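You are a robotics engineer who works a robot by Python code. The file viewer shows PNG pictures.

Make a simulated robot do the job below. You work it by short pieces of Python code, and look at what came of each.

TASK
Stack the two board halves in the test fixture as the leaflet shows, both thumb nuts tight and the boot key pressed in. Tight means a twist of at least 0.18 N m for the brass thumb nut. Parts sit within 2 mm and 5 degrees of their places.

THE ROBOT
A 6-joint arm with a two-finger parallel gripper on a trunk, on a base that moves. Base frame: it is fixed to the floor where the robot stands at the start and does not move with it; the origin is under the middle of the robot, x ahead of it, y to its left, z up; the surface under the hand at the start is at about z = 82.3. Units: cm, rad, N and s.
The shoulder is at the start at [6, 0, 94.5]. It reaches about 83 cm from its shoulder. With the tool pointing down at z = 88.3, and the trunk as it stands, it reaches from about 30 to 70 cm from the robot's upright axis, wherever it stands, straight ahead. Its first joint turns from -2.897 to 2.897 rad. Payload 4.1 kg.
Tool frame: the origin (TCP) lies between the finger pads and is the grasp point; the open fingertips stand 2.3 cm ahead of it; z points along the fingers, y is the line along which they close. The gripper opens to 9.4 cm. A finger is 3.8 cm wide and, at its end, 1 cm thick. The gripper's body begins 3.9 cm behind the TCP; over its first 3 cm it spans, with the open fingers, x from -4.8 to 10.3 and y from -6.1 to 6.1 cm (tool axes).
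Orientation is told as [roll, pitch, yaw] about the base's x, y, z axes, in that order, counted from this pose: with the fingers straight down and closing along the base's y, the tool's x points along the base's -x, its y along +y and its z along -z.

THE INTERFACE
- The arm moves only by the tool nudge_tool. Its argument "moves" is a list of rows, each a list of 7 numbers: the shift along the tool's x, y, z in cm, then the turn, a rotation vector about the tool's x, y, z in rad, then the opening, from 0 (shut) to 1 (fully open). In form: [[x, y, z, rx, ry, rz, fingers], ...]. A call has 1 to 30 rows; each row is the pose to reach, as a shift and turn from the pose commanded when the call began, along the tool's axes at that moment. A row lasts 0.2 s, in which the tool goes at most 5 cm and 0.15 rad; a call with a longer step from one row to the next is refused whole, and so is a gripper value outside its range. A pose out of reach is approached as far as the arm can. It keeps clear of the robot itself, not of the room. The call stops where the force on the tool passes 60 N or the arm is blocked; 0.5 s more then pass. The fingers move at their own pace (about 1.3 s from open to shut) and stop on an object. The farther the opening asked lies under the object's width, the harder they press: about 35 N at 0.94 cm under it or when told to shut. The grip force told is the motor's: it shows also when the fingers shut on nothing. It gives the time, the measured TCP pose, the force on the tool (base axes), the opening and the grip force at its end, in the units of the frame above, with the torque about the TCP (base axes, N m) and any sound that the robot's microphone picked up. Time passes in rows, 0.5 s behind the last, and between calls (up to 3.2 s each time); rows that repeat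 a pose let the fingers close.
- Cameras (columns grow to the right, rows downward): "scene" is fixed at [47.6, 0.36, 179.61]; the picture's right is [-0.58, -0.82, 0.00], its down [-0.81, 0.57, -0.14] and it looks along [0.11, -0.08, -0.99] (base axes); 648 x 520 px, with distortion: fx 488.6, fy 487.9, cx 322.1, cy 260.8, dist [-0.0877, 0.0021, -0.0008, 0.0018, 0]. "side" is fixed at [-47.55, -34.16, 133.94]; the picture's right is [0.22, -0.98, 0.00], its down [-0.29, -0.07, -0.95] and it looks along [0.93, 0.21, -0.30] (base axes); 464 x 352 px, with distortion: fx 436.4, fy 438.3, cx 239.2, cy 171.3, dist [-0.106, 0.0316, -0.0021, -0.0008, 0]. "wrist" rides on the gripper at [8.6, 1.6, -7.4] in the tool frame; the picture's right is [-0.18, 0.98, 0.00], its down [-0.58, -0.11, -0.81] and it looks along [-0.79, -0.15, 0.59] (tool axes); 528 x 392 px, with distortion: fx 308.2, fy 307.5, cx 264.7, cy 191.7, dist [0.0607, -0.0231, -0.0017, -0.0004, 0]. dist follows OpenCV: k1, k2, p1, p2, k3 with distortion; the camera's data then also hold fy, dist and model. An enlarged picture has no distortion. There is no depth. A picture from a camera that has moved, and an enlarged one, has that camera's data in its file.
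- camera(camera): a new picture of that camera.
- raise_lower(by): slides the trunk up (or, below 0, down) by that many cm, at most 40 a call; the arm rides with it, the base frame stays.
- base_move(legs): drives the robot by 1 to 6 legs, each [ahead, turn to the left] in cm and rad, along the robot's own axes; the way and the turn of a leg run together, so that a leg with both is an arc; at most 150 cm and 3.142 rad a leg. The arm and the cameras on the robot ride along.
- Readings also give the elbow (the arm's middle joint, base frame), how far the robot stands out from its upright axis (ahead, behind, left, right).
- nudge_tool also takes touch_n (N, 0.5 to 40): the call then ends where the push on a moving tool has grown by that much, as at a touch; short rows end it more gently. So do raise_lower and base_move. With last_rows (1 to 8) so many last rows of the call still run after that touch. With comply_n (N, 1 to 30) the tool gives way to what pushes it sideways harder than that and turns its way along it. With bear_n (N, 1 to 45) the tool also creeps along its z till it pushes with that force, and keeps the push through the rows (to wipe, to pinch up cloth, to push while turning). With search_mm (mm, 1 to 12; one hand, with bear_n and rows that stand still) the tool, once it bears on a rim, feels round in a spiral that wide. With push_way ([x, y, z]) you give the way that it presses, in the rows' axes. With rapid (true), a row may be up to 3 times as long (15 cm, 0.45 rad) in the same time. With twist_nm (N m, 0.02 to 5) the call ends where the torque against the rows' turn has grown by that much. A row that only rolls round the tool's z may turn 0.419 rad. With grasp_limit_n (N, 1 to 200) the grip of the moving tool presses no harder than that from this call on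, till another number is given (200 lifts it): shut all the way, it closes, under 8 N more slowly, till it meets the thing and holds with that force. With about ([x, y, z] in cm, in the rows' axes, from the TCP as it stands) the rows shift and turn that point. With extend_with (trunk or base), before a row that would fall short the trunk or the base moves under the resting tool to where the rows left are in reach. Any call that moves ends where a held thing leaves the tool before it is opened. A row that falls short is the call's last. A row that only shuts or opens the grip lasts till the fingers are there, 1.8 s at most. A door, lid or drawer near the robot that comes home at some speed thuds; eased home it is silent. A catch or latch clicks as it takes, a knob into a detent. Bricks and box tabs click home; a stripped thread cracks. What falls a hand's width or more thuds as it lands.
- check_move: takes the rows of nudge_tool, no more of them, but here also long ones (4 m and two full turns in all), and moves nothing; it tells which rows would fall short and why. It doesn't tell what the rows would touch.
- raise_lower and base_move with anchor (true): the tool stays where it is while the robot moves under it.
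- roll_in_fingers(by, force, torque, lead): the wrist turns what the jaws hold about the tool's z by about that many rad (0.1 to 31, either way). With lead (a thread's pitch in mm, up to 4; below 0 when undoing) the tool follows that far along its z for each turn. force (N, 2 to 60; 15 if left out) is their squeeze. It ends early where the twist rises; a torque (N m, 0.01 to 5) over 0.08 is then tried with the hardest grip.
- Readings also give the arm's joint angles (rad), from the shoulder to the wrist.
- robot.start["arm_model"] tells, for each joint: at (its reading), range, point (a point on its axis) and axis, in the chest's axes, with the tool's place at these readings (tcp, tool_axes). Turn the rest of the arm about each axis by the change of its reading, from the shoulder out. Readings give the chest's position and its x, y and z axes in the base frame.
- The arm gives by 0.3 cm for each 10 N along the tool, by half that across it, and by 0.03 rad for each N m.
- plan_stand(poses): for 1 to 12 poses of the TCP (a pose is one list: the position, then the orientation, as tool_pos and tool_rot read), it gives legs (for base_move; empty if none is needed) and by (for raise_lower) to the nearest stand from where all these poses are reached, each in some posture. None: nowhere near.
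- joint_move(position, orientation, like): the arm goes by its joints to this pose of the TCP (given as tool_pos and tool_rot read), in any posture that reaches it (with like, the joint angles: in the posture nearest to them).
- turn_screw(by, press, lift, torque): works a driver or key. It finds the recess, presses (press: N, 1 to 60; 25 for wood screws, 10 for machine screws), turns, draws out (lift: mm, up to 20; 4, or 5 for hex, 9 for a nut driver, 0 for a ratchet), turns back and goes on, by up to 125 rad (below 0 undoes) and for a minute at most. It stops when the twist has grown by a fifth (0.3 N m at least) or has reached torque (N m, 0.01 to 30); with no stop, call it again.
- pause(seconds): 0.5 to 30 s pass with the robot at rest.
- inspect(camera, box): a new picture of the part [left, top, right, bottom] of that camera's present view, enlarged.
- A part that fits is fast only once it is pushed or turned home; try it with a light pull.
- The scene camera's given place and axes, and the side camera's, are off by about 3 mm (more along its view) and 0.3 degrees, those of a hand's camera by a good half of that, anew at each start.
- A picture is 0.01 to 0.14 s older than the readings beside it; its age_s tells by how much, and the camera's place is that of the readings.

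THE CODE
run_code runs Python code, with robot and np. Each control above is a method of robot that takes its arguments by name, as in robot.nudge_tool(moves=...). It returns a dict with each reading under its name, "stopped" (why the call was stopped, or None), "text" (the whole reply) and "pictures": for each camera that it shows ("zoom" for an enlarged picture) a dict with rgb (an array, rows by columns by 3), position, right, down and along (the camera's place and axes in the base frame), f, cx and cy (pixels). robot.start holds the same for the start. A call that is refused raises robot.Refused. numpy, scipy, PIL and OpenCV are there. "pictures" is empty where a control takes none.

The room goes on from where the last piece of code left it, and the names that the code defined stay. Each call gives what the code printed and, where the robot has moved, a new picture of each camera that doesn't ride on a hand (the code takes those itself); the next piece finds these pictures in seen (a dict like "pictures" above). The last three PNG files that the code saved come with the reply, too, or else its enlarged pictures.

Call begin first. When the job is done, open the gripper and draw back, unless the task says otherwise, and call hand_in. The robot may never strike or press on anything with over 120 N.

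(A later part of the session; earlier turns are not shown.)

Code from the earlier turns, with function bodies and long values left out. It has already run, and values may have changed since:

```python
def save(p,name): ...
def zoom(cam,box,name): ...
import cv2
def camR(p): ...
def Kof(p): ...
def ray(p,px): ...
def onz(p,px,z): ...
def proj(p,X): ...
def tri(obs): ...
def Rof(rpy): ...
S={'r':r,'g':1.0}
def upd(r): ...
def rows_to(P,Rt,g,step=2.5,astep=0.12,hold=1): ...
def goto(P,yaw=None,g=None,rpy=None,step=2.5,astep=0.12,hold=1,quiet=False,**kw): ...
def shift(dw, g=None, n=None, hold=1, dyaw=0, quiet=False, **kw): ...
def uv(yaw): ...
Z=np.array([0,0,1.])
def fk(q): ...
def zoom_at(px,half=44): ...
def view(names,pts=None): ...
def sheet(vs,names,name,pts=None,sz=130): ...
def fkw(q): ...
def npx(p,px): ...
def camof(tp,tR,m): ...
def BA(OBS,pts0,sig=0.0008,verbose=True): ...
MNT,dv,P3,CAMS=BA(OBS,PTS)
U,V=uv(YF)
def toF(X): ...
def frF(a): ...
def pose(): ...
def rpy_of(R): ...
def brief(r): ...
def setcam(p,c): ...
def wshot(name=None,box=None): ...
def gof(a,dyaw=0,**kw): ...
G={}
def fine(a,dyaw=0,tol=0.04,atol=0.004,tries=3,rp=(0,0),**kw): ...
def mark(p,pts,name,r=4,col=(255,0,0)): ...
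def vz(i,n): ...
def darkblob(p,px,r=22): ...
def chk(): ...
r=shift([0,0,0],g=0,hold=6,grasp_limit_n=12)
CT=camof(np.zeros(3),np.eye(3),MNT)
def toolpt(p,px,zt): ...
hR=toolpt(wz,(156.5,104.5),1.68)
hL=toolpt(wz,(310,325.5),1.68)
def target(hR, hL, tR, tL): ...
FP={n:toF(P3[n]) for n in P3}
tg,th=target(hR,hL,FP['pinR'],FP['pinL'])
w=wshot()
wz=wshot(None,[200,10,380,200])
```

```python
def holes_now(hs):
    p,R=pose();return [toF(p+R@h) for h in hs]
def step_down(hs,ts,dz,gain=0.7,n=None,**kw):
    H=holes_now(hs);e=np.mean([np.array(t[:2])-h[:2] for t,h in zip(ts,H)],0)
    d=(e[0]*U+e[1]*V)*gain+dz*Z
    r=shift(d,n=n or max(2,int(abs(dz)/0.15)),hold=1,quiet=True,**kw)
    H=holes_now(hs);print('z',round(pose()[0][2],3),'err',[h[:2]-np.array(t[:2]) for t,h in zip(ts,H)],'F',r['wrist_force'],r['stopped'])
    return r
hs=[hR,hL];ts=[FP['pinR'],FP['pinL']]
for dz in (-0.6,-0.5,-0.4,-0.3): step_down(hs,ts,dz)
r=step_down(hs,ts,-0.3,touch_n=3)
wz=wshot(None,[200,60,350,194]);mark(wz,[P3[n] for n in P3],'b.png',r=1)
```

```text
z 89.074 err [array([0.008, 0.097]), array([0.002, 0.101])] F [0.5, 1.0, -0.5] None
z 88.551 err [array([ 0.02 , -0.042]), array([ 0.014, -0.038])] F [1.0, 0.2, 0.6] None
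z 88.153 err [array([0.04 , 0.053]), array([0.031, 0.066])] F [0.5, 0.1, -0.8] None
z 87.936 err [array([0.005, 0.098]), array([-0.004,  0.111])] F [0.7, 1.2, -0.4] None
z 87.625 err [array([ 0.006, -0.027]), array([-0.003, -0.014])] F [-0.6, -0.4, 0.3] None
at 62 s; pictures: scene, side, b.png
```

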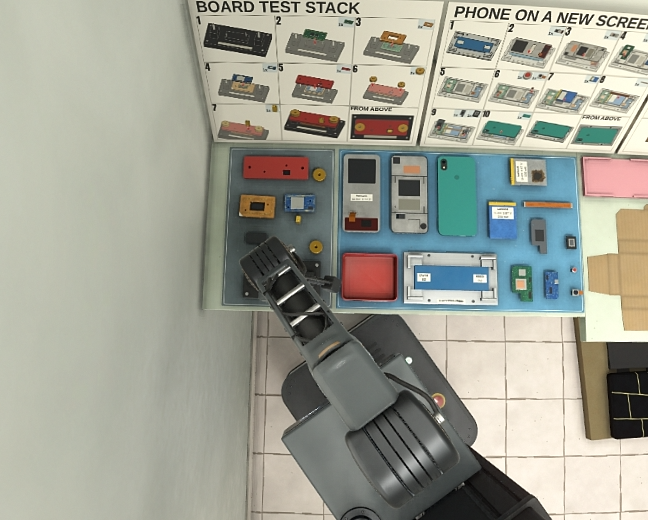

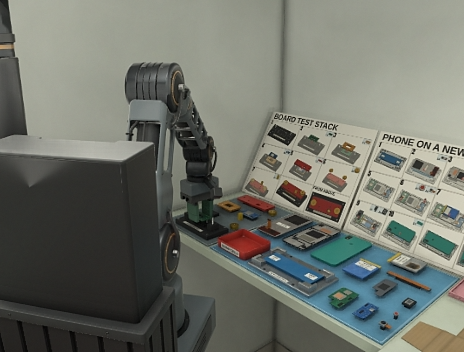

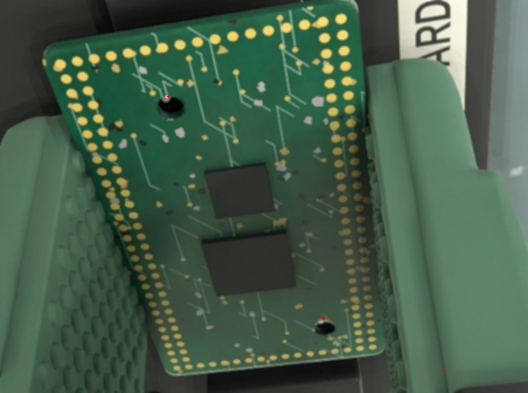

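```python
r=step_down(hs,ts,-0.25,gain=0.3,n=4,touch_n=3)
wz=wshot('a.png',[200,60,350,194])
r=step_down(hs,ts,-0.3,gain=0.0,n=4,touch_n=3)
wz=wshot('b.png',[200,60,350,194])
```

```text
t 64.0 uvz [-0.051 -0.091 87.231] rp,dyaw [0.002 0.001 0.007] F [0.1, -0.7, 0.3] T [-0.03, -0.01, 0.0] w 3.52 gf 10.0 stop stopped in row 5: the force on the tool changed by as much as was asked; the commanded pose now lies on the row's line, as far along as the tool got []
z 87.231 err [array([ 0.072, -0.11 ]), array([ 0.066, -0.106])] F [0.1, -0.7, 0.3] stopped in row 5: the force on the tool changed by as much as was asked; the commanded pose now lies on the row's line, as far along as the tool got
t 65.3 uvz [-0.078 -0.056 87.165] rp,dyaw [-0.    -0.     0.007] F [0.6, -0.9, -0.3] T [-0.03, -0.02, -0.06] w 3.52 gf 9.7 stop stopped in row 4: the force on the tool changed by as much as was asked; the commanded pose now lies on the row's line, as far along as the tool got []
z 87.165 err [array([ 0.042, -0.071]), array([ 0.036, -0.067])] F [0.6, -0.9, -0.3] stopped in row 4: the force on the tool changed by as much as was asked; the commanded pose now lies on the row's line, as far along as the tool got
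at 65 s; pictures: scene, side, a.png, b.png
```

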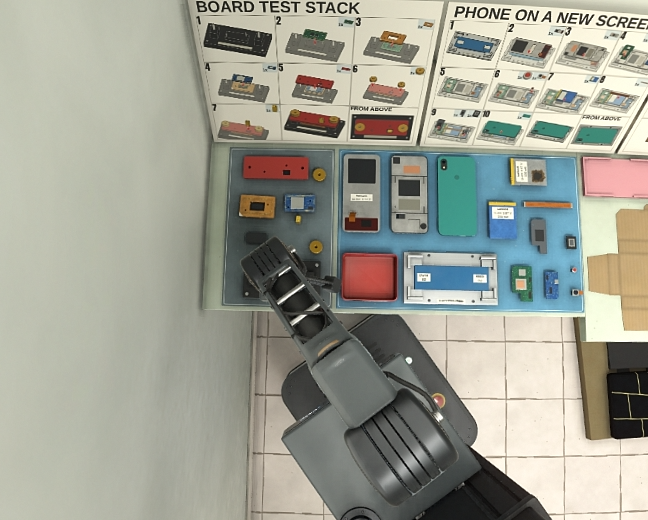

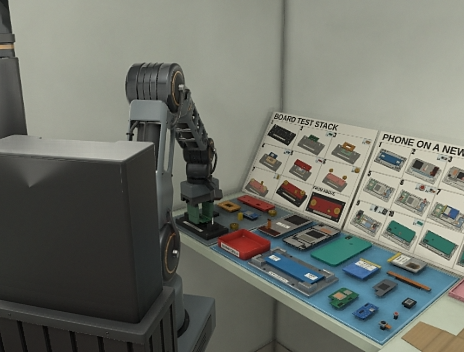

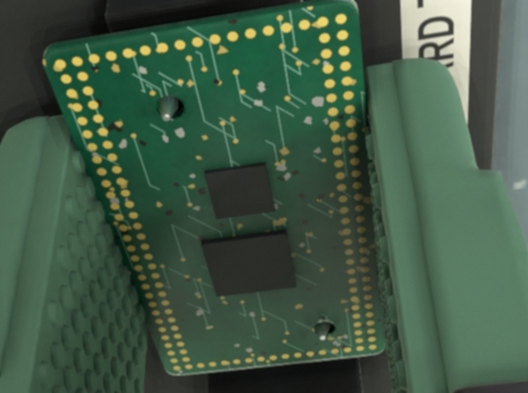

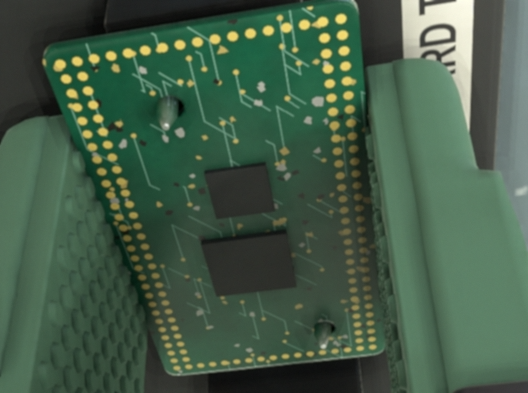

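```python
r=step_down(hs,ts,-0.4,gain=0.5,n=5,touch_n=4)
r=step_down(hs,ts,-0.4,gain=0.3,n=5,touch_n=4)
wz=wshot('a.png',[200,60,350,194])
r=step_down(hs,ts,-0.3,gain=0.0,n=6,touch_n=3)
wz=wshot('b.png',[200,60,350,194])
```

```text
z 86.901 err [array([ 0.022, -0.   ]), array([0.013, 0.011])] F [-1.5, -2.6, 0.8] None
z 86.45 err [array([0.065, 0.02 ]), array([0.056, 0.033])] F [0.4, -0.1, -0.4] None
t 69.4 uvz [-0.044  0.024 86.32 ] rp,dyaw [0.    0.    0.007] F [-0.1, 0.3, -0.2] T [-0.04, 0.01, -0.01] w 3.52 gf 10.2 stop stopped in row 3: the force on the tool changed by as much as was asked; the commanded pose now lies on the row's line, as far along as the tool got []
z 86.32 err [array([0.077, 0.008]), array([0.071, 0.012])] F [-0.1, 0.3, -0.2] stopped in row 3: the force on the tool changed by as much as was asked; the commanded pose now lies on the row's line, as far along as the tool got
at 69 s; pictures: scene, side, a.png, b.png
```

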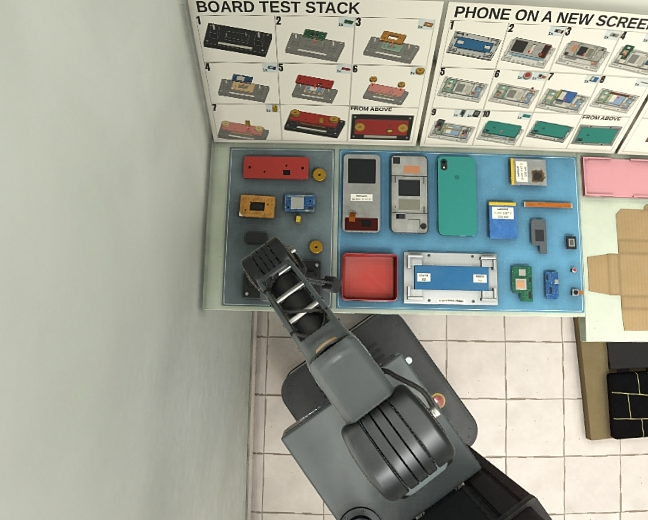

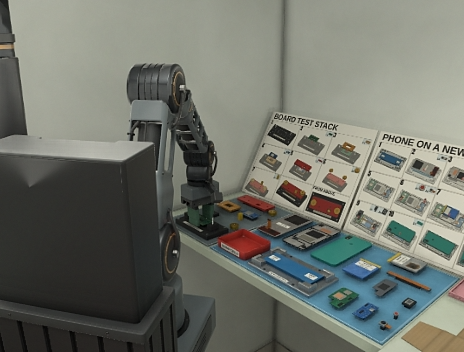

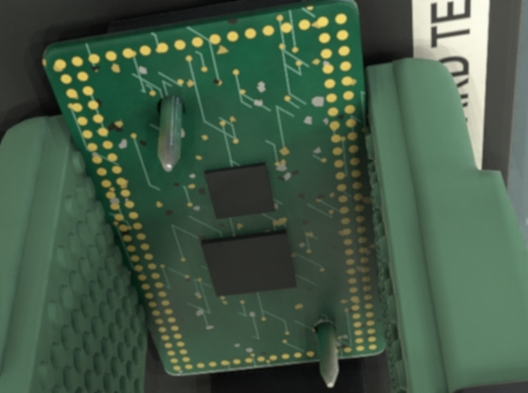

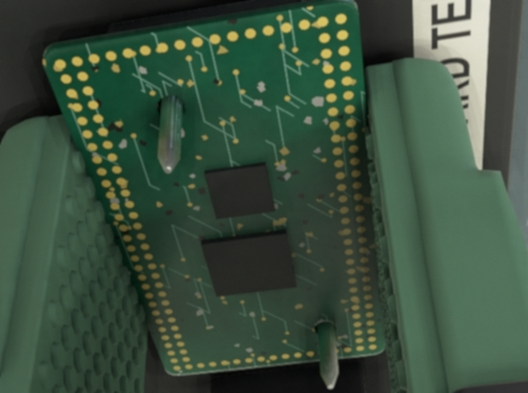

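```python
shift([0,0,0],g=0.47,hold=3)
shift([0,0,4.5],hold=2)
wz=wshot('a.png',[200,10,380,144]);gz=wz
gof([-5.45,14.65,90.5],dyaw=-0.055,g=0.57,hold=1)
gof([-5.45,14.65,87.0],dyaw=-0.055,g=0.57,hold=2)
w=wshot();mark(w,[frF(G[n]) for n in G if n[0]=='o'],'b.png')
oz=wshot(None,[170,30,380,186]);mark(oz,[frF(G[n]) for n in G if n[0]=='o'],'c.png',r=2)
```

```text
t 70.6 uvz [-0.118 -0.004 86.299] rp,dyaw [0.002 0.001 0.005] F [-0.8, 0.3, 1.0] T [-0.03, -0.03, 0.0] w 4.45 gf 0.0 stop None [('mean force', [-0.09, -0.19, -0.23])]
t 71.8 uvz [-0.029 -0.119 90.911] rp,dyaw [-0.001 -0.001  0.007] F [0.3, -0.4, -0.6] T [0.02, 0.03, -0.03] w 4.45 gf 0.2 stop None [('mean force', [-0.12, -0.06, -0.13])]
t 73.8 uvz [-5.298 14.68  90.488] rp,dyaw [ 0.004  0.006 -0.053] F [0.3, 0.4, -0.3] T [0.01, 0.03, 0.0] w 5.32 gf 0.1 stop None []
t 74.6 uvz [-5.476 14.723 87.081] rp,dyaw [ 0.001 -0.005 -0.062] F [0.0, -0.3, -0.7] T [0.03, 0.01, -0.01] w 5.32 gf 0.1 stop None [('mean force', [-0.19, 0.03, -0.11])]
at 75 s; pictures: scene, side, a.png, b.png, c.png
```

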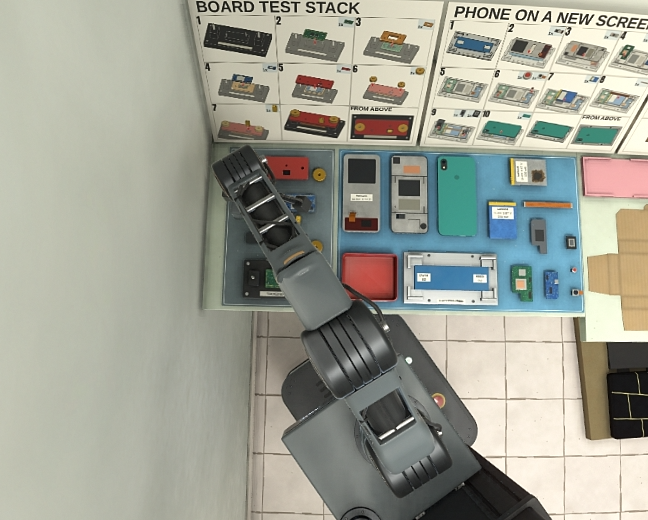

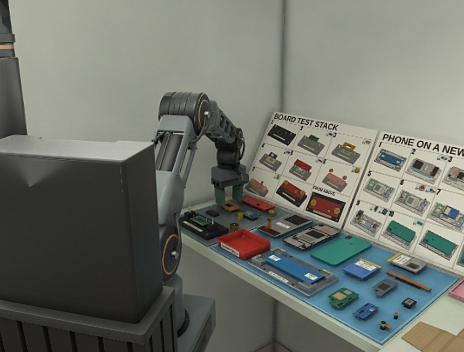

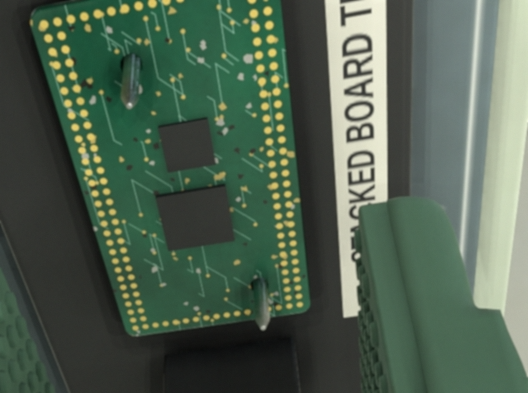

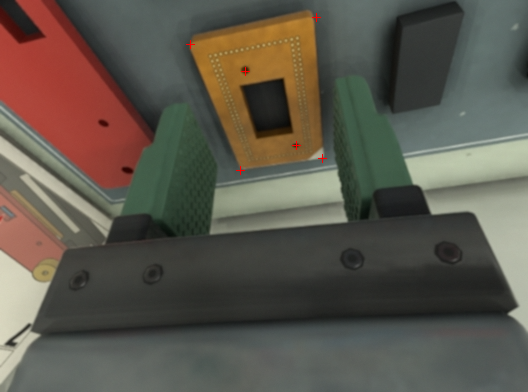

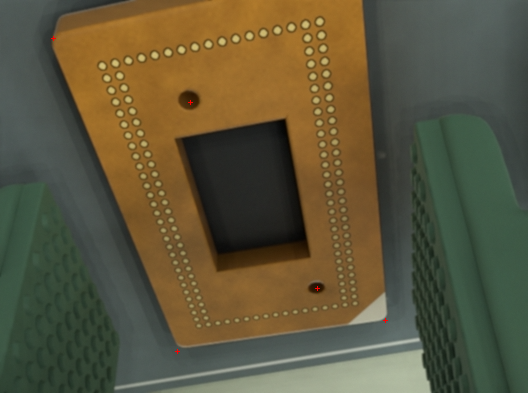

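```python
gof([-5.47,14.63,86.2],dyaw=-0.05,hold=1,step=0.4)
gof([-5.47,14.63,85.25],dyaw=-0.05,hold=1,step=0.2,touch_n=4)
oz=wshot('a.png',[170,40,380,196])
r=shift([0,0,0],g=0,hold=6,grasp_limit_n=14)
zg=pose()[0][2]
shift([0,0,1.0],n=4,hold=1)
shift([0,0,4.0],hold=2)
w=wshot('b.png');wz=wshot('c.png',[190,60,370,194])
```

```text
t 75.5 uvz [-5.638 14.521 86.027] rp,dyaw [ 0.001  0.004 -0.051] F [0.8, -1.4, 0.6] T [0.03, 0.01, 0.0] w 5.32 gf 0.0 stop None []
t 76.9 uvz [-5.497 14.718 85.219] rp,dyaw [-0.001 -0.004 -0.048] F [0.4, -0.2, -0.7] T [0.01, 0.01, -0.01] w 5.32 gf 0.0 stop None []
t 79.3 uvz [-5.503 14.756 85.219] rp,dyaw [-0.004 -0.005 -0.048] F [0.5, -0.4, -0.9] T [0.02, 0.01, 0.02] w 4.36 gf 14.0 stop None [('mean force', [0.18, -0.14, 0.32])]
t 80.4 uvz [-5.482 14.722 86.335] rp,dyaw [-0.004 -0.005 -0.047] F [0.6, 0.4, 0.3] T [-0.04, 0.02, 0.05] w 4.36 gf 13.3 stop None []
t 81.5 uvz [-5.433 14.742 90.25 ] rp,dyaw [-0.004 -0.005 -0.048] F [-0.3, -0.1, -0.6] T [0.0, 0.02, -0.01] w 4.36 gf 13.8 stop None [('mean force', [-0.51, -0.01, 0.35])]
at 82 s; pictures: scene, side, a.png, b.png, c.png
```

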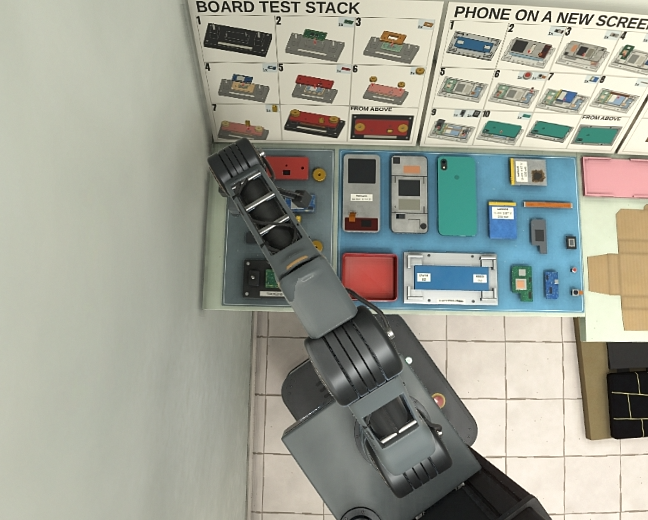

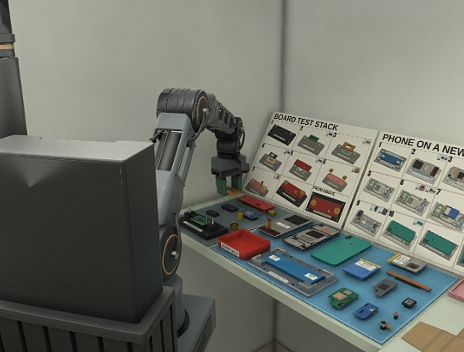

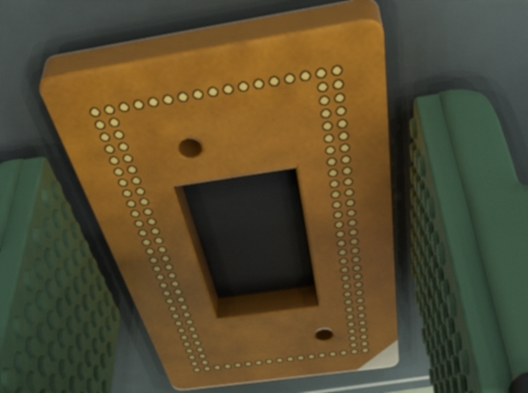

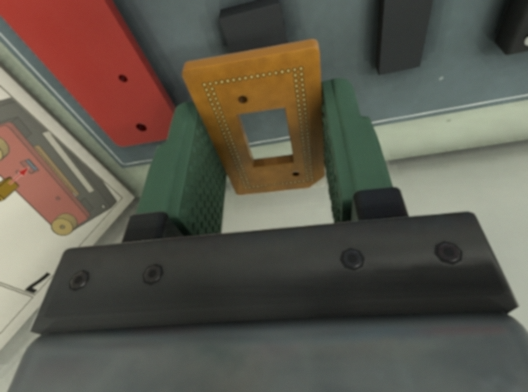

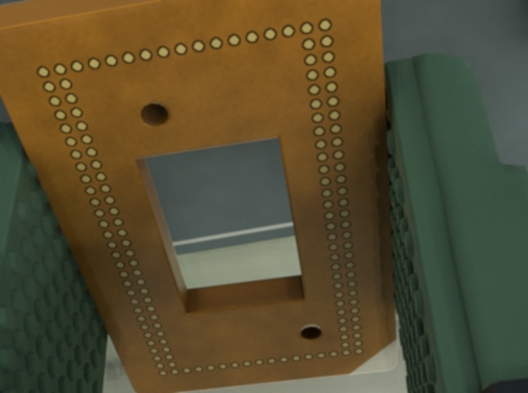

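```python
zt=zg-83.72
hR=toolpt(wz,(154.5,114),zt);hL=toolpt(wz,(311,332),zt);print(hR,hL,np.linalg.norm(hR-hL))
tg,th=target(hR,hL,FP['pinR'],FP['pinL']);print(tg,th)
gof([tg[0],tg[1],91.0],dyaw=th,hold=1)
hs=[hR+[0,0,0.6],hL+[0,0,0.6]]
for dz in (-1.0,-0.6,-0.5,-0.4,-0.3): step_down(hs,ts,dz,gain=0.5)
print(holes_now(hs));brief(S['r'])
w=wshot();mark(w,[P3[n] for n in P3],'a.png')
```

```text
[ 2.256 -0.481  1.499] [-2.117  0.919  1.499] 4.591268123639867
[-0.147  0.012] -0.001207532444370274
t 83.4 uvz [-0.176 -0.057 91.104] rp,dyaw [-0.002  0.003 -0.002] F [-0.4, -0.7, -0.6] T [0.0, 0.0, 0.0] w 4.36 gf 14.2 stop None []
z 89.971 err [array([ 0.013, -0.021]), array([ 0.049, -0.004])] F [0.3, -0.3, -0.5] None
z 89.426 err [array([ 0.003, -0.01 ]), array([0.039, 0.007])] F [0.3, 0.1, 0.4] None
z 88.941 err [array([ 0.013, -0.028]), array([ 0.048, -0.002])] F [1.5, -0.5, 0.1] None
z 88.504 err [array([-0.111,  0.011]), array([-0.074,  0.027])] F [-0.7, 0.1, 0.1] None
z 88.21 err [array([0.05 , 0.047]), array([0.084, 0.072])] F [-0.6, 0.2, 0.3] None
[array([ 2.179,  0.543, 86.122]), array([-2.2  , -0.839, 86.101])]
t 88.7 uvz [-0.089  0.071 88.21 ] rp,dyaw [-0.     0.005 -0.004] F [-0.6, 0.2, 0.3] T [-0.01, 0.01, -0.01] w 4.36 gf 14.0 stop None []
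at 89 s; pictures: scene, side, a.png
```

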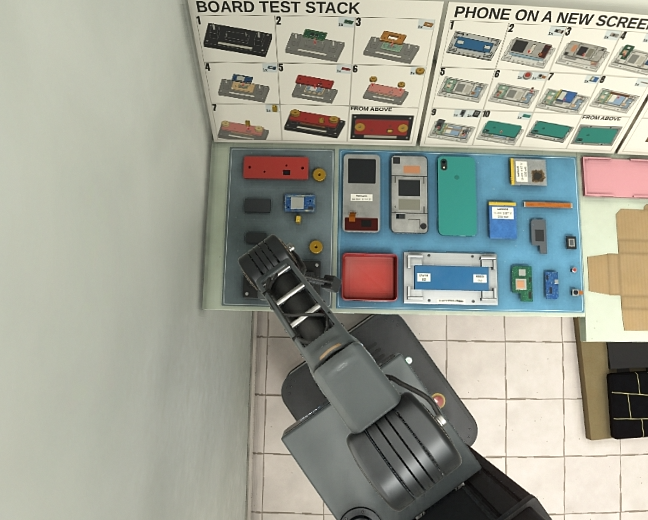

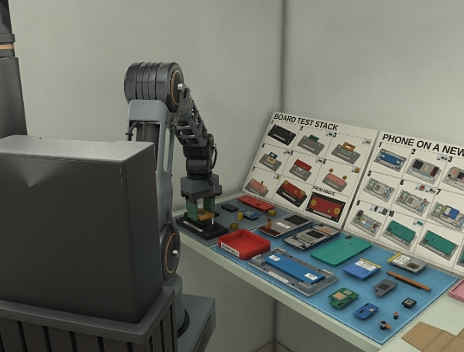

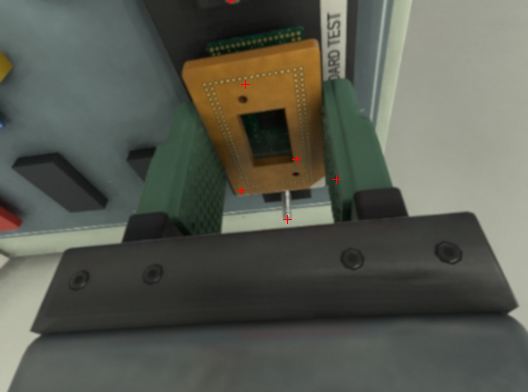

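```python
def scaled(hR,hL,D,wt=0.7):
    s=1+wt*(D/np.linalg.norm(hR-hL)-1);return CT[0]+(hR-CT[0])*s,CT[0]+(hL-CT[0])*s
hR,hL=scaled(hR,hL,4.631);hs=[hR+[0,0,0.6],hL+[0,0,0.6]]
r=step_down(hs,ts,-0.2,gain=0.5,n=3,touch_n=3)
for k in range(3):
    r=step_down(hs,ts,-0.25,gain=0.3,n=4,touch_n=3)
    if r['stopped']: break
print(holes_now(hs))
wz=wshot('a.png',[190,60,370,194])
```

```text
z 88.04 err [array([-0.012,  0.088]), array([-0.005,  0.105])] F [-0.4, -0.2, -0.4] None
z 87.766 err [array([-0.061,  0.029]), array([-0.05 ,  0.037])] F [-0.4, 0.6, 0.0] None
t 92.1 uvz [-0.135  0.049 87.71 ] rp,dyaw [-0.004  0.004 -0.001] F [-0.5, -0.5, 0.3] T [0.0, -0.01, 0.01] w 4.36 gf 14.0 stop stopped in row 3: the force on the tool changed by as much as was asked; the commanded pose now lies on the row's line, as far along as the tool got []
z 87.71 err [array([-0.039,  0.052]), array([-0.027,  0.054])] F [-0.5, -0.5, 0.3] stopped in row 3: the force on the tool changed by as much as was asked; the commanded pose now lies on the row's line, as far along as the tool got
[array([ 2.09 ,  0.548, 85.567]), array([-2.31 , -0.856, 85.545])]
at 92 s; pictures: scene, side, a.png
```

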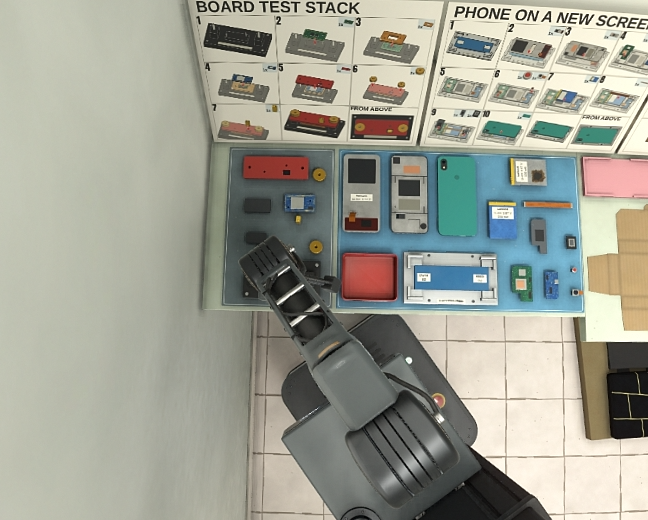

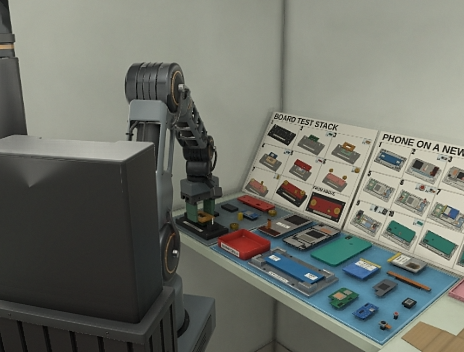

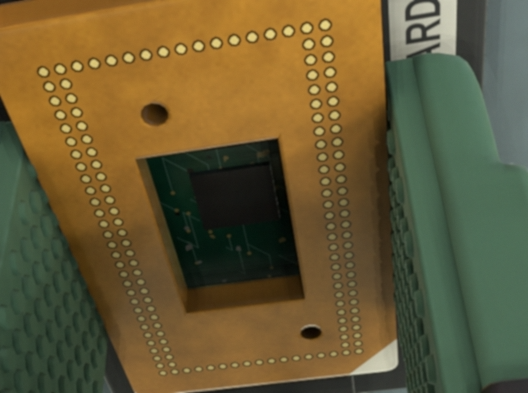

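```python
r=step_down(hs,ts,-0.25,gain=0.7,n=4,touch_n=5)
if not r['stopped']: r=step_down(hs,ts,-0.25,gain=0.3,n=4,touch_n=5)
print(holes_now(hs))
wz=wshot('a.png',[190,60,370,194])
```

```text
z 87.578 err [array([-0.005,  0.008]), array([0.008, 0.01 ])] F [-0.8, -1.6, 0.0] None
z 87.361 err [array([-0.075,  0.023]), array([-0.062,  0.024])] F [-1.8, -3.1, 0.6] None
[array([ 2.054,  0.519, 85.222]), array([-2.346, -0.887, 85.192])]
at 94 s; pictures: scene, side, a.png
```

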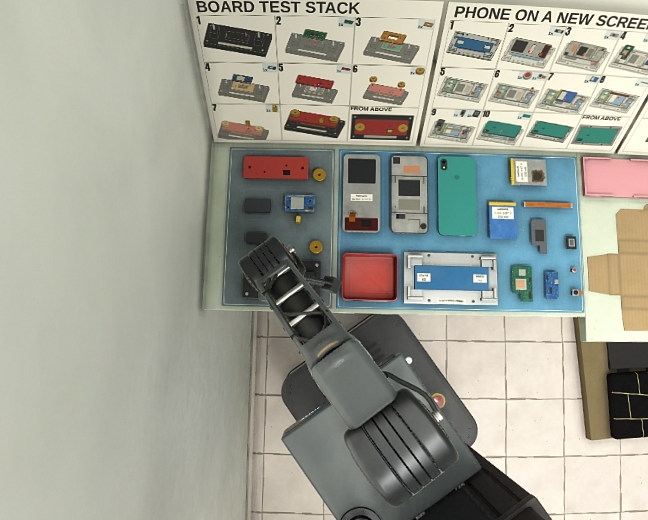

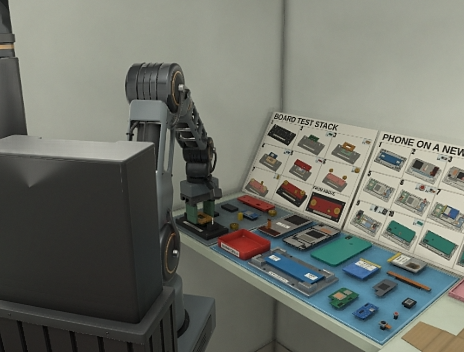

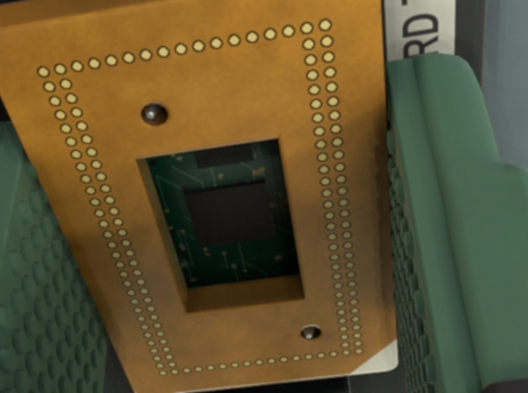

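```python
r=step_down(hs,ts,-0.3,gain=1.0,n=4,touch_n=5)
for k in range(2):
    r=step_down(hs,ts,-0.25,gain=0.2,n=5,touch_n=4)
    if r['stopped']: break
print(holes_now(hs))
wz=wshot('a.png',[190,60,370,194])
```

```text
z 86.959 err [array([-0.042, -0.071]), array([-0.029, -0.069])] F [2.0, -2.5, -0.5] None
z 86.639 err [array([ 0.001, -0.053]), array([ 0.011, -0.046])] F [-0.5, -0.2, 0.3] None
t 98.6 uvz [-0.052 -0.062 86.64 ] rp,dyaw [-0.001  0.006 -0.003] F [0.6, 0.1, -0.2] T [0.02, -0.02, 0.06] w 4.36 gf 13.7 stop stopped in row 5: the force on the tool changed by as much as was asked; the commanded pose now lies on the row's line, as far along as the tool got []
z 86.64 err [array([ 0.049, -0.068]), array([ 0.059, -0.058])] F [0.6, 0.1, -0.2] stopped in row 5: the force on the tool changed by as much as was asked; the commanded pose now lies on the row's line, as far along as the tool got
[array([ 2.178,  0.428, 84.5  ]), array([-2.225, -0.968, 84.473])]
at 99 s; pictures: scene, side, a.png
```

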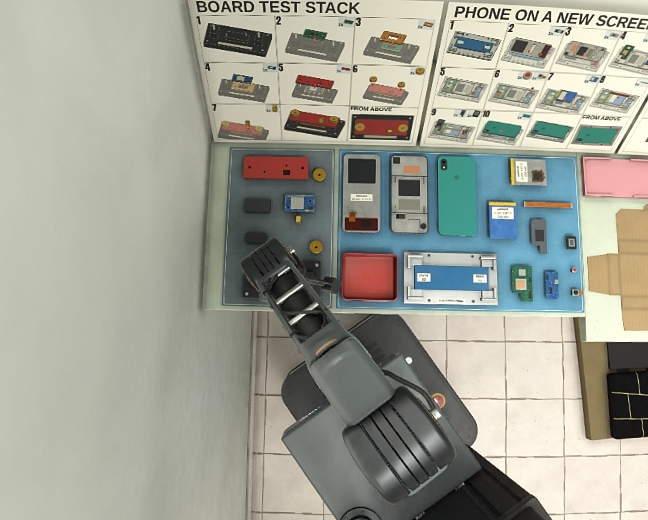

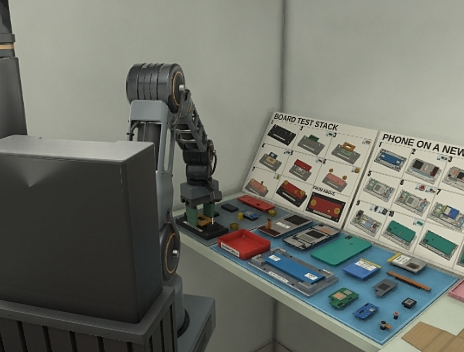

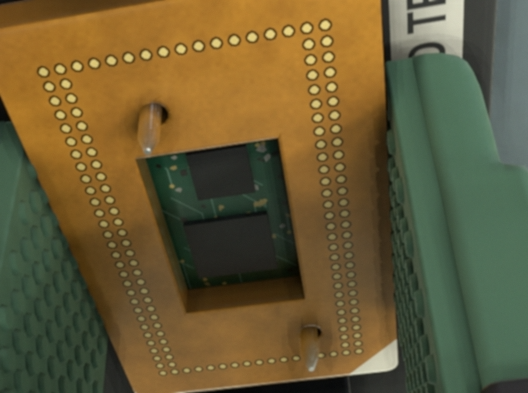

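```python
shift([0,0,0],g=0.57,hold=3)
shift([0,0,4.3],hold=2)
o1=wshot(None,[190,0,370,134])
gof([7,14.5,90.5],g=1.0,hold=2)
w=wshot();c=proj(w,frF([3.1,14.5,83.4]));print(c)
b1=wshot('a.png',[c[0]-85,c[1]-63,c[0]+85,c[1]+63])
gof([3.1,11,90.5],dyaw=-np.pi/2,hold=2)
w=wshot();c=proj(w,frF([3.1,14.5,83.4]));print(c)
b2=wshot('b.png',[c[0]-85,c[1]-63,c[0]+85,c[1]+63])
save(o1,'c.png')
```

```text
t 99.9 uvz [-0.074 -0.034 86.64 ] rp,dyaw [-0.003  0.004 -0.003] F [-0.8, 1.7, -0.5] T [-0.02, 0.01, 0.01] w 5.35 gf 0.0 stop None [('mean force', [0.2, -0.03, 0.16])]
t 101.2 uvz [-0.01  -0.148 90.912] rp,dyaw [-0.002  0.003 -0.002] F [-0.5, -0.4, 0.9] T [-0.04, -0.02, -0.01] w 5.35 gf 0.1 stop None [('mean force', [-0.32, 0.1, -0.06])]
t 103.1 uvz [ 6.822 14.761 90.501] rp,dyaw [-0.     0.002 -0.   ] F [-1.1, 0.4, 0.2] T [0.0, 0.0, 0.0] w 9.35 gf 0.1 stop None [('mean force', [0.75, -0.4, 0.06])]
[282.455 120.516]
t 106.4 uvz [ 3.204 10.953 90.576] rp,dyaw [ 0.003  0.001 -1.568] F [0.5, 0.1, 0.2] T [-0.02, 0.0, 0.01] w 9.35 gf 0.0 stop None [('mean force', [0.11, 0.03, 0.38])]
[278.88  117.734]
at 106 s; pictures: scene, side, a.png, b.png, c.png
```

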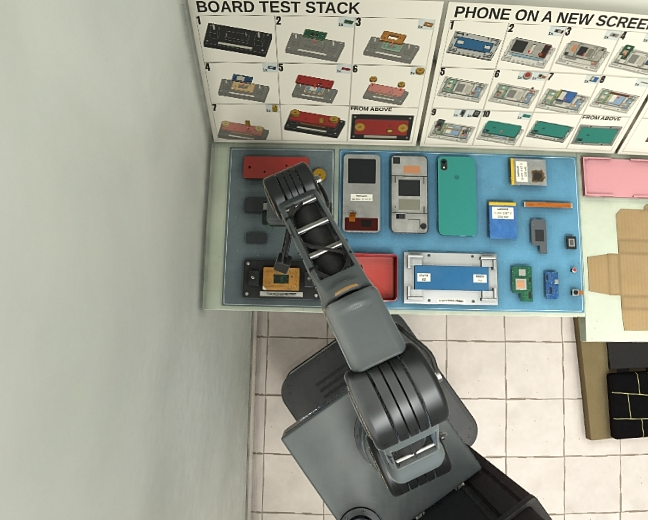

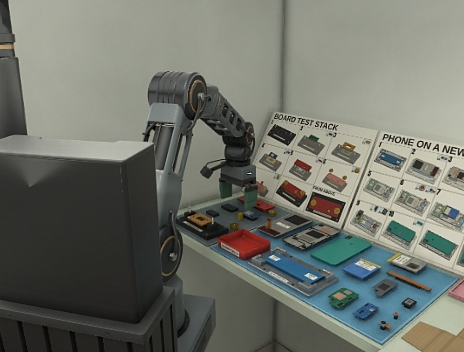

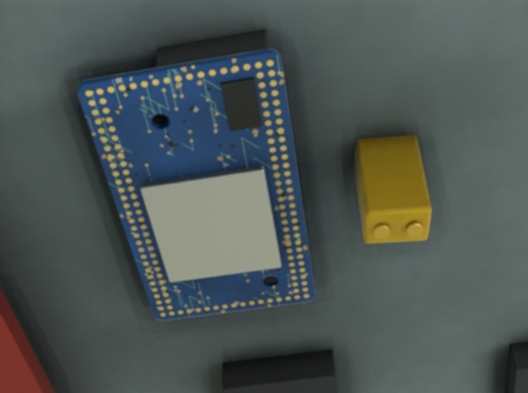

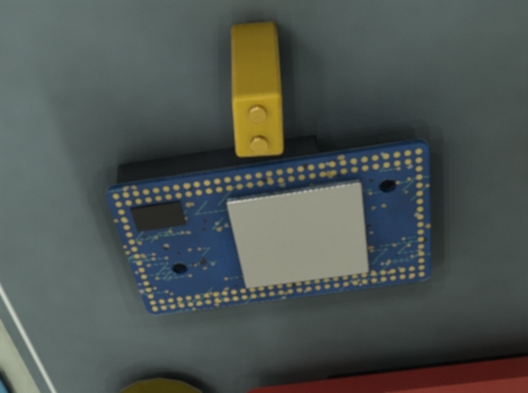

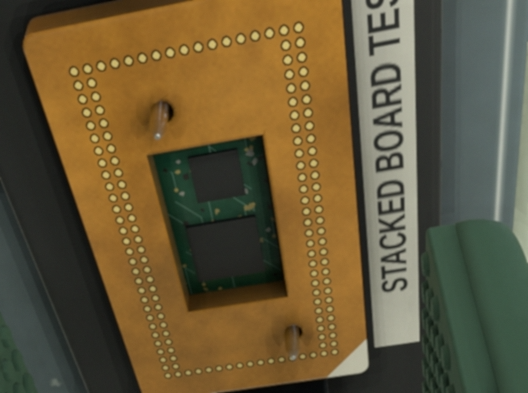

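```python
for n,a,b in [('bhR',(160.5,121.5),(179.5,269)),('bhL',(270.5,281),(388,186.5)),('bBR',(78,83),(148,315)),('bFR',(280,50),(106,187)),('bFL',(316,302),(429,141)),('bBL',(157,321),(431,281)),
  ('sockBR',(220,84),(138,231)),('sockFR',(256,79),(132,209)),('sockFL',(261,127),(184,204)),('sockBL',(230,131),(187,226)),
  ('shBR',(141,187),(247,289)),('shFL',(280,268),(361,183)),
  ('kdB',(381,231),(260,144)),('kdF',(414.5,229),(257,114)),('kBR',(363,212),(236,157)),('kFR',(431,208),(232,99)),('kFL',(429,240),(281,96)),('kBL',(364,244),(284,154)),('kFRb',(417,136),(231,25))]:
    X,e=tri([(b1,a),(b2,b)]);G[n]=toF(X);print(n,G[n],e)
```

```text
bhR [ 5.178 16.105 83.398] [array([ 0.7, -1.1]), array([0.7, 0.9])]
bhL [ 0.771 14.713 83.383] [array([ 0.5, -0.8]), array([0.6, 0.8])]
bBR [ 6.184 17.354 83.375] [array([ 0.2, -0.3]), array([0.2, 0.2])]
bFR [ 6.126 13.813 83.285] [array([ 0.8, -1.1]), array([0.8, 0.8])]
bFL [-0.027 13.805 83.393] [array([ 1. , -1.5]), array([1.3, 1.7])]
bBL [-0.005 17.396 83.412] [array([ 0.2, -0.3]), array([0.2, 0.3])]
sockBR [ 5.761 14.908 83.419] [array([ 1. , -1.4]), array([1. , 1.1])]
sockFR [ 5.737 14.295 83.437] [array([ 0.2, -0.3]), array([0.2, 0.3])]
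sockFL [ 4.718 14.361 83.419] [array([-0.2,  0.2]), array([-0.2, -0.2])]
sockBL [ 4.768 14.914 83.446] [array([ 0.3, -0.4]), array([0.3, 0.3])]
shBR [ 3.869 16.798 83.526] [array([ 0.1, -0.2]), array([0.1, 0.1])]
shFL [ 1.27  14.439 83.518] [array([ 1. , -1.5]), array([1.2, 1.5])]
kdB [ 2.925 12.389 84.587] [array([ 0.9, -1.2]), array([1.1, 1.3])]
kdF [ 2.882 11.779 84.608] [array([ 1. , -1.2]), array([1.1, 1.3])]
kBR [ 3.374 12.674 84.486] [array([ 1.5, -2. ]), array([1.7, 2. ])]
kFR [ 3.25  11.473 84.523] [array([ 0.6, -0.8]), array([0.7, 0.8])]
kFL [ 2.469 11.528 84.549] [array([ 0., -0.]), array([0., 0.])]
kBL [ 2.564 12.722 84.503] [array([ 0.6, -0.8]), array([0.7, 0.8])]
kFRb [ 3.239 11.454 82.423] [array([ 1.1, -1.3]), array([1.2, 1.4])]
at 106 s; pictures: none, as the robot has not moved
```

```python
ky=-np.pi/2-0.07
kc=np.array([2.91,12.09]);xd=np.array([np.cos(ky),np.sin(ky)])
t=kc+0.7*xd;print(t)
gof([t[0],t[1],87.6],dyaw=ky,g=0.22,hold=3)
gof([t[0],t[1],87.2],dyaw=ky,hold=1)
w=wshot('a.png')
gof([t[0],t[1],85.7],dyaw=ky,hold=1,step=0.25,touch_n=3)
wz=wshot('b.png',[190,60,370,194])
```

```text
[ 2.861 11.392]
t 107.9 uvz [ 2.702 11.255 87.591] rp,dyaw [ 0.001  0.003 -1.638] F [-0.3, -0.1, 0.4] T [-0.01, 0.03, -0.02] w 7.92 gf 0.1 stop None [('mean force', [0.17, 0.17, -0.19])]
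t 109.0 uvz [ 3.042 11.392 87.153] rp,dyaw [-0.     0.    -1.646] F [-0.2, 0.0, 0.1] T [0.03, 0.02, 0.01] w 5.77 gf 0.0 stop None []
t 111.8 uvz [ 2.915 11.507 85.804] rp,dyaw [ 0.001 -0.006 -1.638] F [0.6, -0.1, -0.2] T [0.02, -0.02, -0.04] w 2.45 gf 0.1 stop None []
at 112 s; pictures: scene, side, a.png, b.png
```

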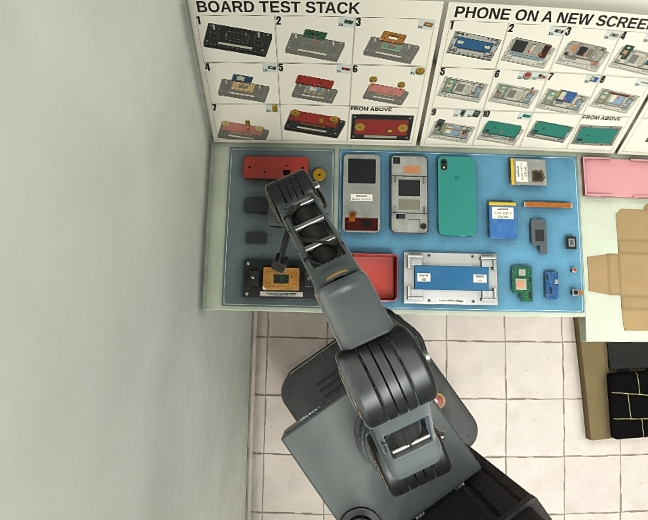

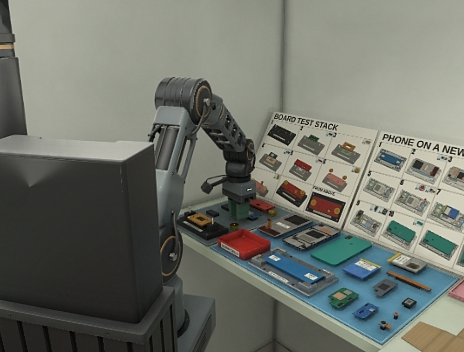

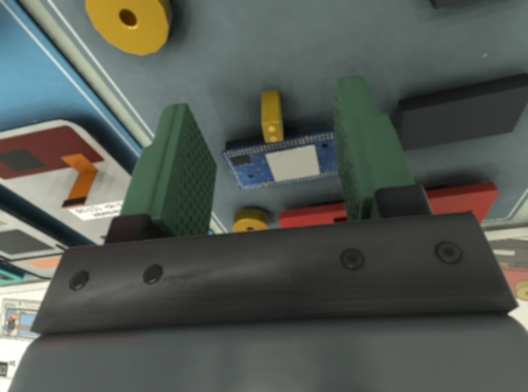

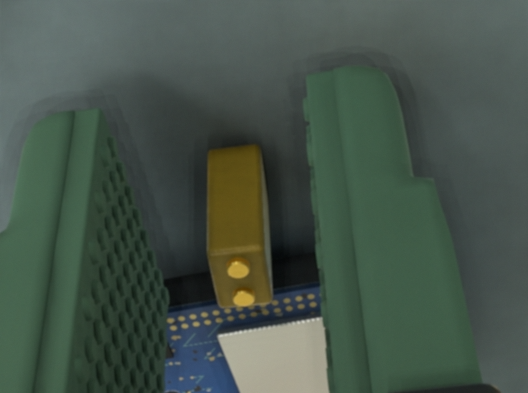

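```python
r=shift([0,0,0],g=0,hold=10,grasp_limit_n=10)
zg=pose()[0][2]
wz=wshot('a.png',[190,60,370,194])
shift([0,0,0.8],n=3,hold=1)
shift([0,0,2.5],hold=1)
gof([1.3,8.6,89],dyaw=0,hold=1)
gof([1.3,8.6,zg+0.5],dyaw=0,hold=1,step=0.8)
wz=wshot('b.png',[190,60,370,194])
r=shift([0,0,-0.8],n=16,hold=0,touch_n=2.5)
w=wshot('c.png')
```

```text
t 115.6 uvz [ 2.946 11.443 85.746] rp,dyaw [ 0.    -0.004 -1.638] F [-0.1, 0.0, -0.4] T [0.05, 0.0, 0.01] w 0.67 gf 25.5 stop None [('mean force', [0.03, -0.16, 0.01])]
t 116.5 uvz [ 2.935 11.468 86.501] rp,dyaw [ 0.001 -0.005 -1.638] F [0.1, 0.4, -1.4] T [0.0, 0.01, -0.04] w 0.67 gf 25.6 stop None []
t 117.3 uvz [ 2.962 11.415 89.008] rp,dyaw [ 0.    -0.004 -1.638] F [-0.1, 0.5, 1.5] T [-0.01, 0.0, -0.04] w 0.67 gf 25.5 stop None []
t 120.6 uvz [ 1.116  8.656 89.019] rp,dyaw [ 0.002 -0.002 -0.002] F [-1.1, 0.2, -0.3] T [-0.02, -0.02, 0.01] w 0.67 gf 25.5 stop None []
t 121.8 uvz [ 1.338  8.537 86.249] rp,dyaw [ 0.002 -0.002 -0.001] F [-0.5, -0.4, 0.3] T [0.01, 0.01, 0.02] w 0.67 gf 25.1 stop None []
t 124.8 uvz [ 1.428  8.558 85.797] rp,dyaw [ 0.002 -0.002 -0.002] F [0.2, -0.3, 0.9] T [0.01, -0.01, -0.01] w 0.67 gf 25.9 stop stopped in row 13: the force on the tool changed by as much as was asked; the commanded pose now lies on the row's line, as far along as the tool got []
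at 125 s; pictures: scene, side, a.png, b.png, c.png
```

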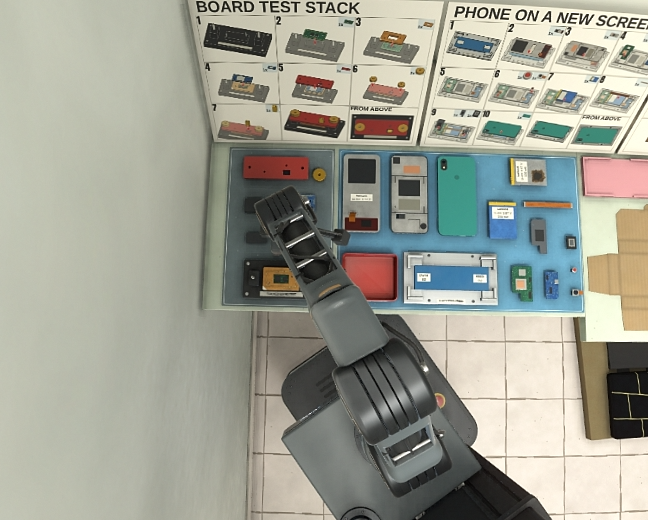

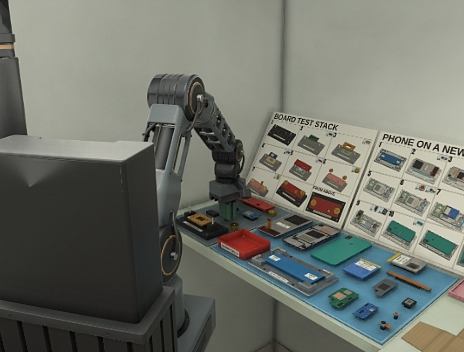

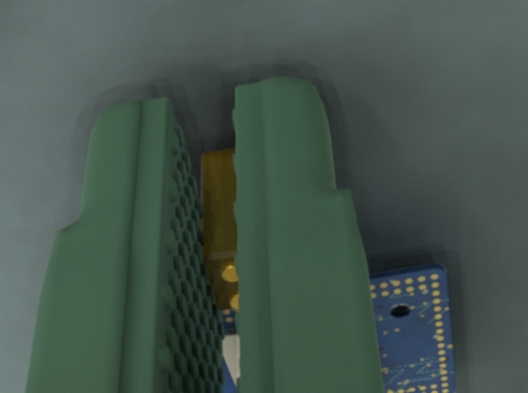

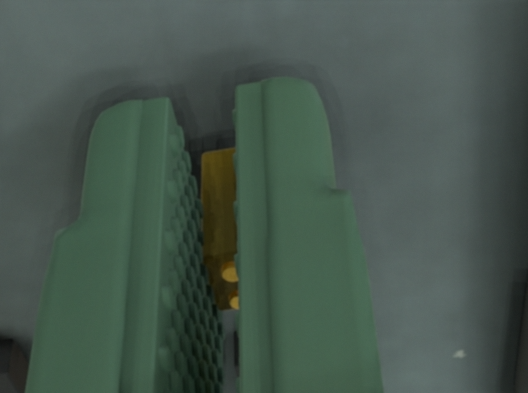

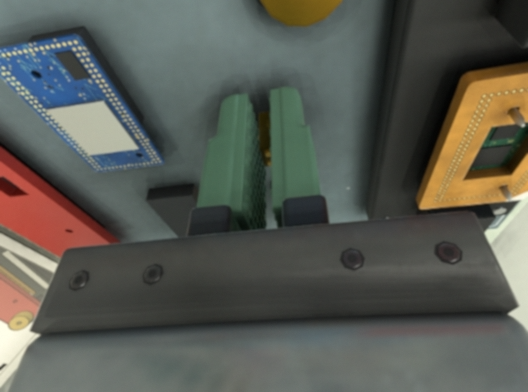

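```python
shift([0,0,0],g=0.25,hold=5)
shift([0,0,2.5],hold=1)
k1=wshot('a.png',[190,20,370,154])
gof([3.07,15.59,88.2],dyaw=-0.003,g=0.48,hold=2)
gof([3.07,15.59,86.3],dyaw=-0.003,hold=2,step=0.6)
wz=wshot(None,[180,40,380,188]);mark(wz,[frF(G[n]) for n in G if n[0] in 'bs'],'b.png',r=2)
b3=wz
```

```text
t 126.7 uvz [ 1.396  8.436 85.771] rp,dyaw [ 0.002 -0.002 -0.   ] F [0.0, -0.5, -0.7] T [0.0, -0.03, 0.03] w 2.39 gf 0.1 stop None [('mean force', [-0.2, 0.04, 0.17])]
t 127.7 uvz [ 1.356  8.502 88.32 ] rp,dyaw [ 0.001 -0.002 -0.001] F [0.0, 0.3, 0.3] T [0.01, -0.01, -0.01] w 2.39 gf 0.1 stop None []
t 128.8 uvz [ 2.963 15.608 88.084] rp,dyaw [ 0.003  0.006 -0.001] F [0.3, 0.2, 0.3] T [0.0, 0.01, 0.01] w 4.49 gf 0.1 stop None [('mean force', [0.31, -0.62, 0.09])]
t 130.0 uvz [ 3.147 15.628 86.341] rp,dyaw [-0.    -0.003 -0.002] F [-0.3, 0.1, 0.0] T [-0.02, -0.05, -0.01] w 4.49 gf 0.0 stop None [('mean force', [0.32, 0.18, 0.23])]
at 130 s; pictures: scene, side, a.png, b.png
```

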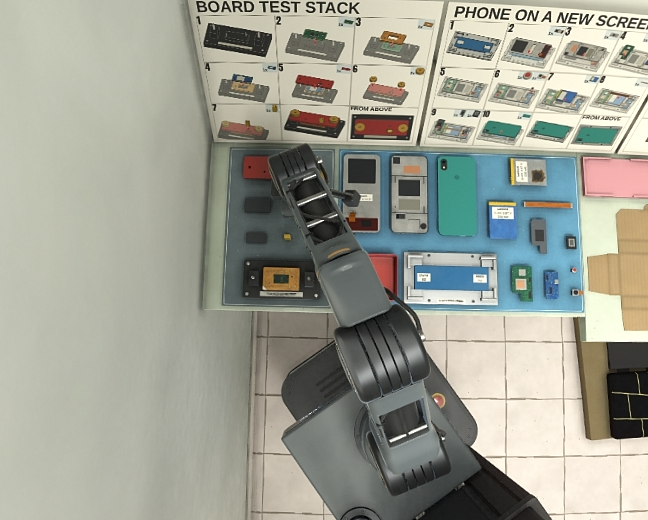

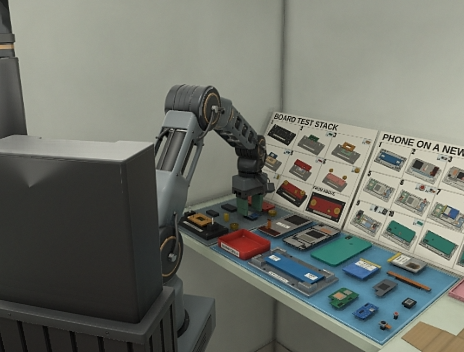

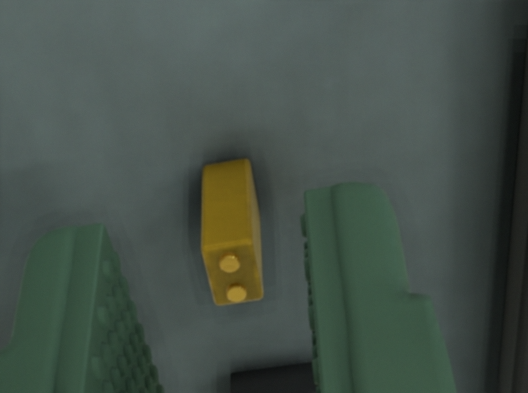

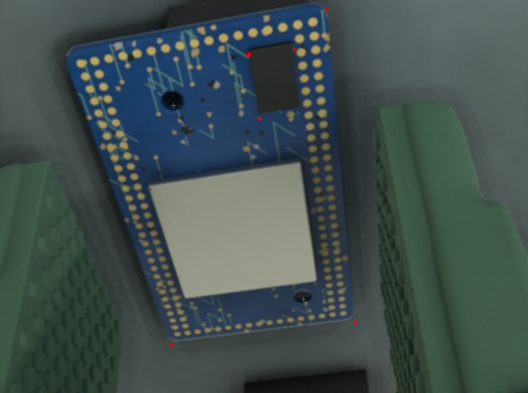

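```python
def down_to(a,dz_step=0.3,gain=0.5,**kw):
    # descend to uvz a with damped lateral corrections
    for k in range(12):
        p=toF(pose()[0]);dz=a[2]-p[2]
        if dz>-0.05: break
        dz=max(dz,-dz_step);e=np.array(a[:2])-p[:2]
        r=shift((e[0]*U+e[1]*V)*gain+dz*Z,n=max(2,int(abs(dz)/0.15)),hold=1,quiet=True,**kw)
        if r['stopped']: break
    brief(S['r'])
down_to([3.09,15.58,85.27],dz_step=0.5,touch_n=4)
r=shift([0,0,0],g=0,hold=6,grasp_limit_n=12)
zg=pose()[0][2]
wz0=wshot('a.png',[190,50,370,184])
shift([0,0,1.0],n=4,hold=1)
shift([0,0,4.0],hold=2)
w=wshot('b.png');wz=wshot('c.png',[190,50,370,184])
```

```text
t 132.8 uvz [ 3.059 15.583 85.226] rp,dyaw [ 0.    -0.003 -0.002] F [0.1, -0.4, 0.7] T [0.01, 0.02, 0.0] w 4.49 gf 0.0 stop None []
t 135.2 uvz [ 3.046 15.612 85.286] rp,dyaw [ 0.    -0.003 -0.002] F [0.1, 0.1, 0.4] T [0.01, -0.01, -0.02] w 3.54 gf 9.9 stop None [('mean force', [0.03, -0.08, -0.03])]
t 136.4 uvz [ 3.16  15.6   86.281] rp,dyaw [-0.    -0.003 -0.002] F [0.0, 0.3, -1.0] T [0.02, -0.03, -0.01] w 3.54 gf 10.0 stop None []
t 137.3 uvz [ 3.19  15.564 90.293] rp,dyaw [ 0.    -0.002 -0.001] F [0.0, -0.6, -0.3] T [0.0, 0.01, -0.03] w 3.54 gf 10.5 stop None [('mean force', [0.04, 0.15, 0.29])]
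at 137 s; pictures: scene, side, a.png, b.png, c.png
```

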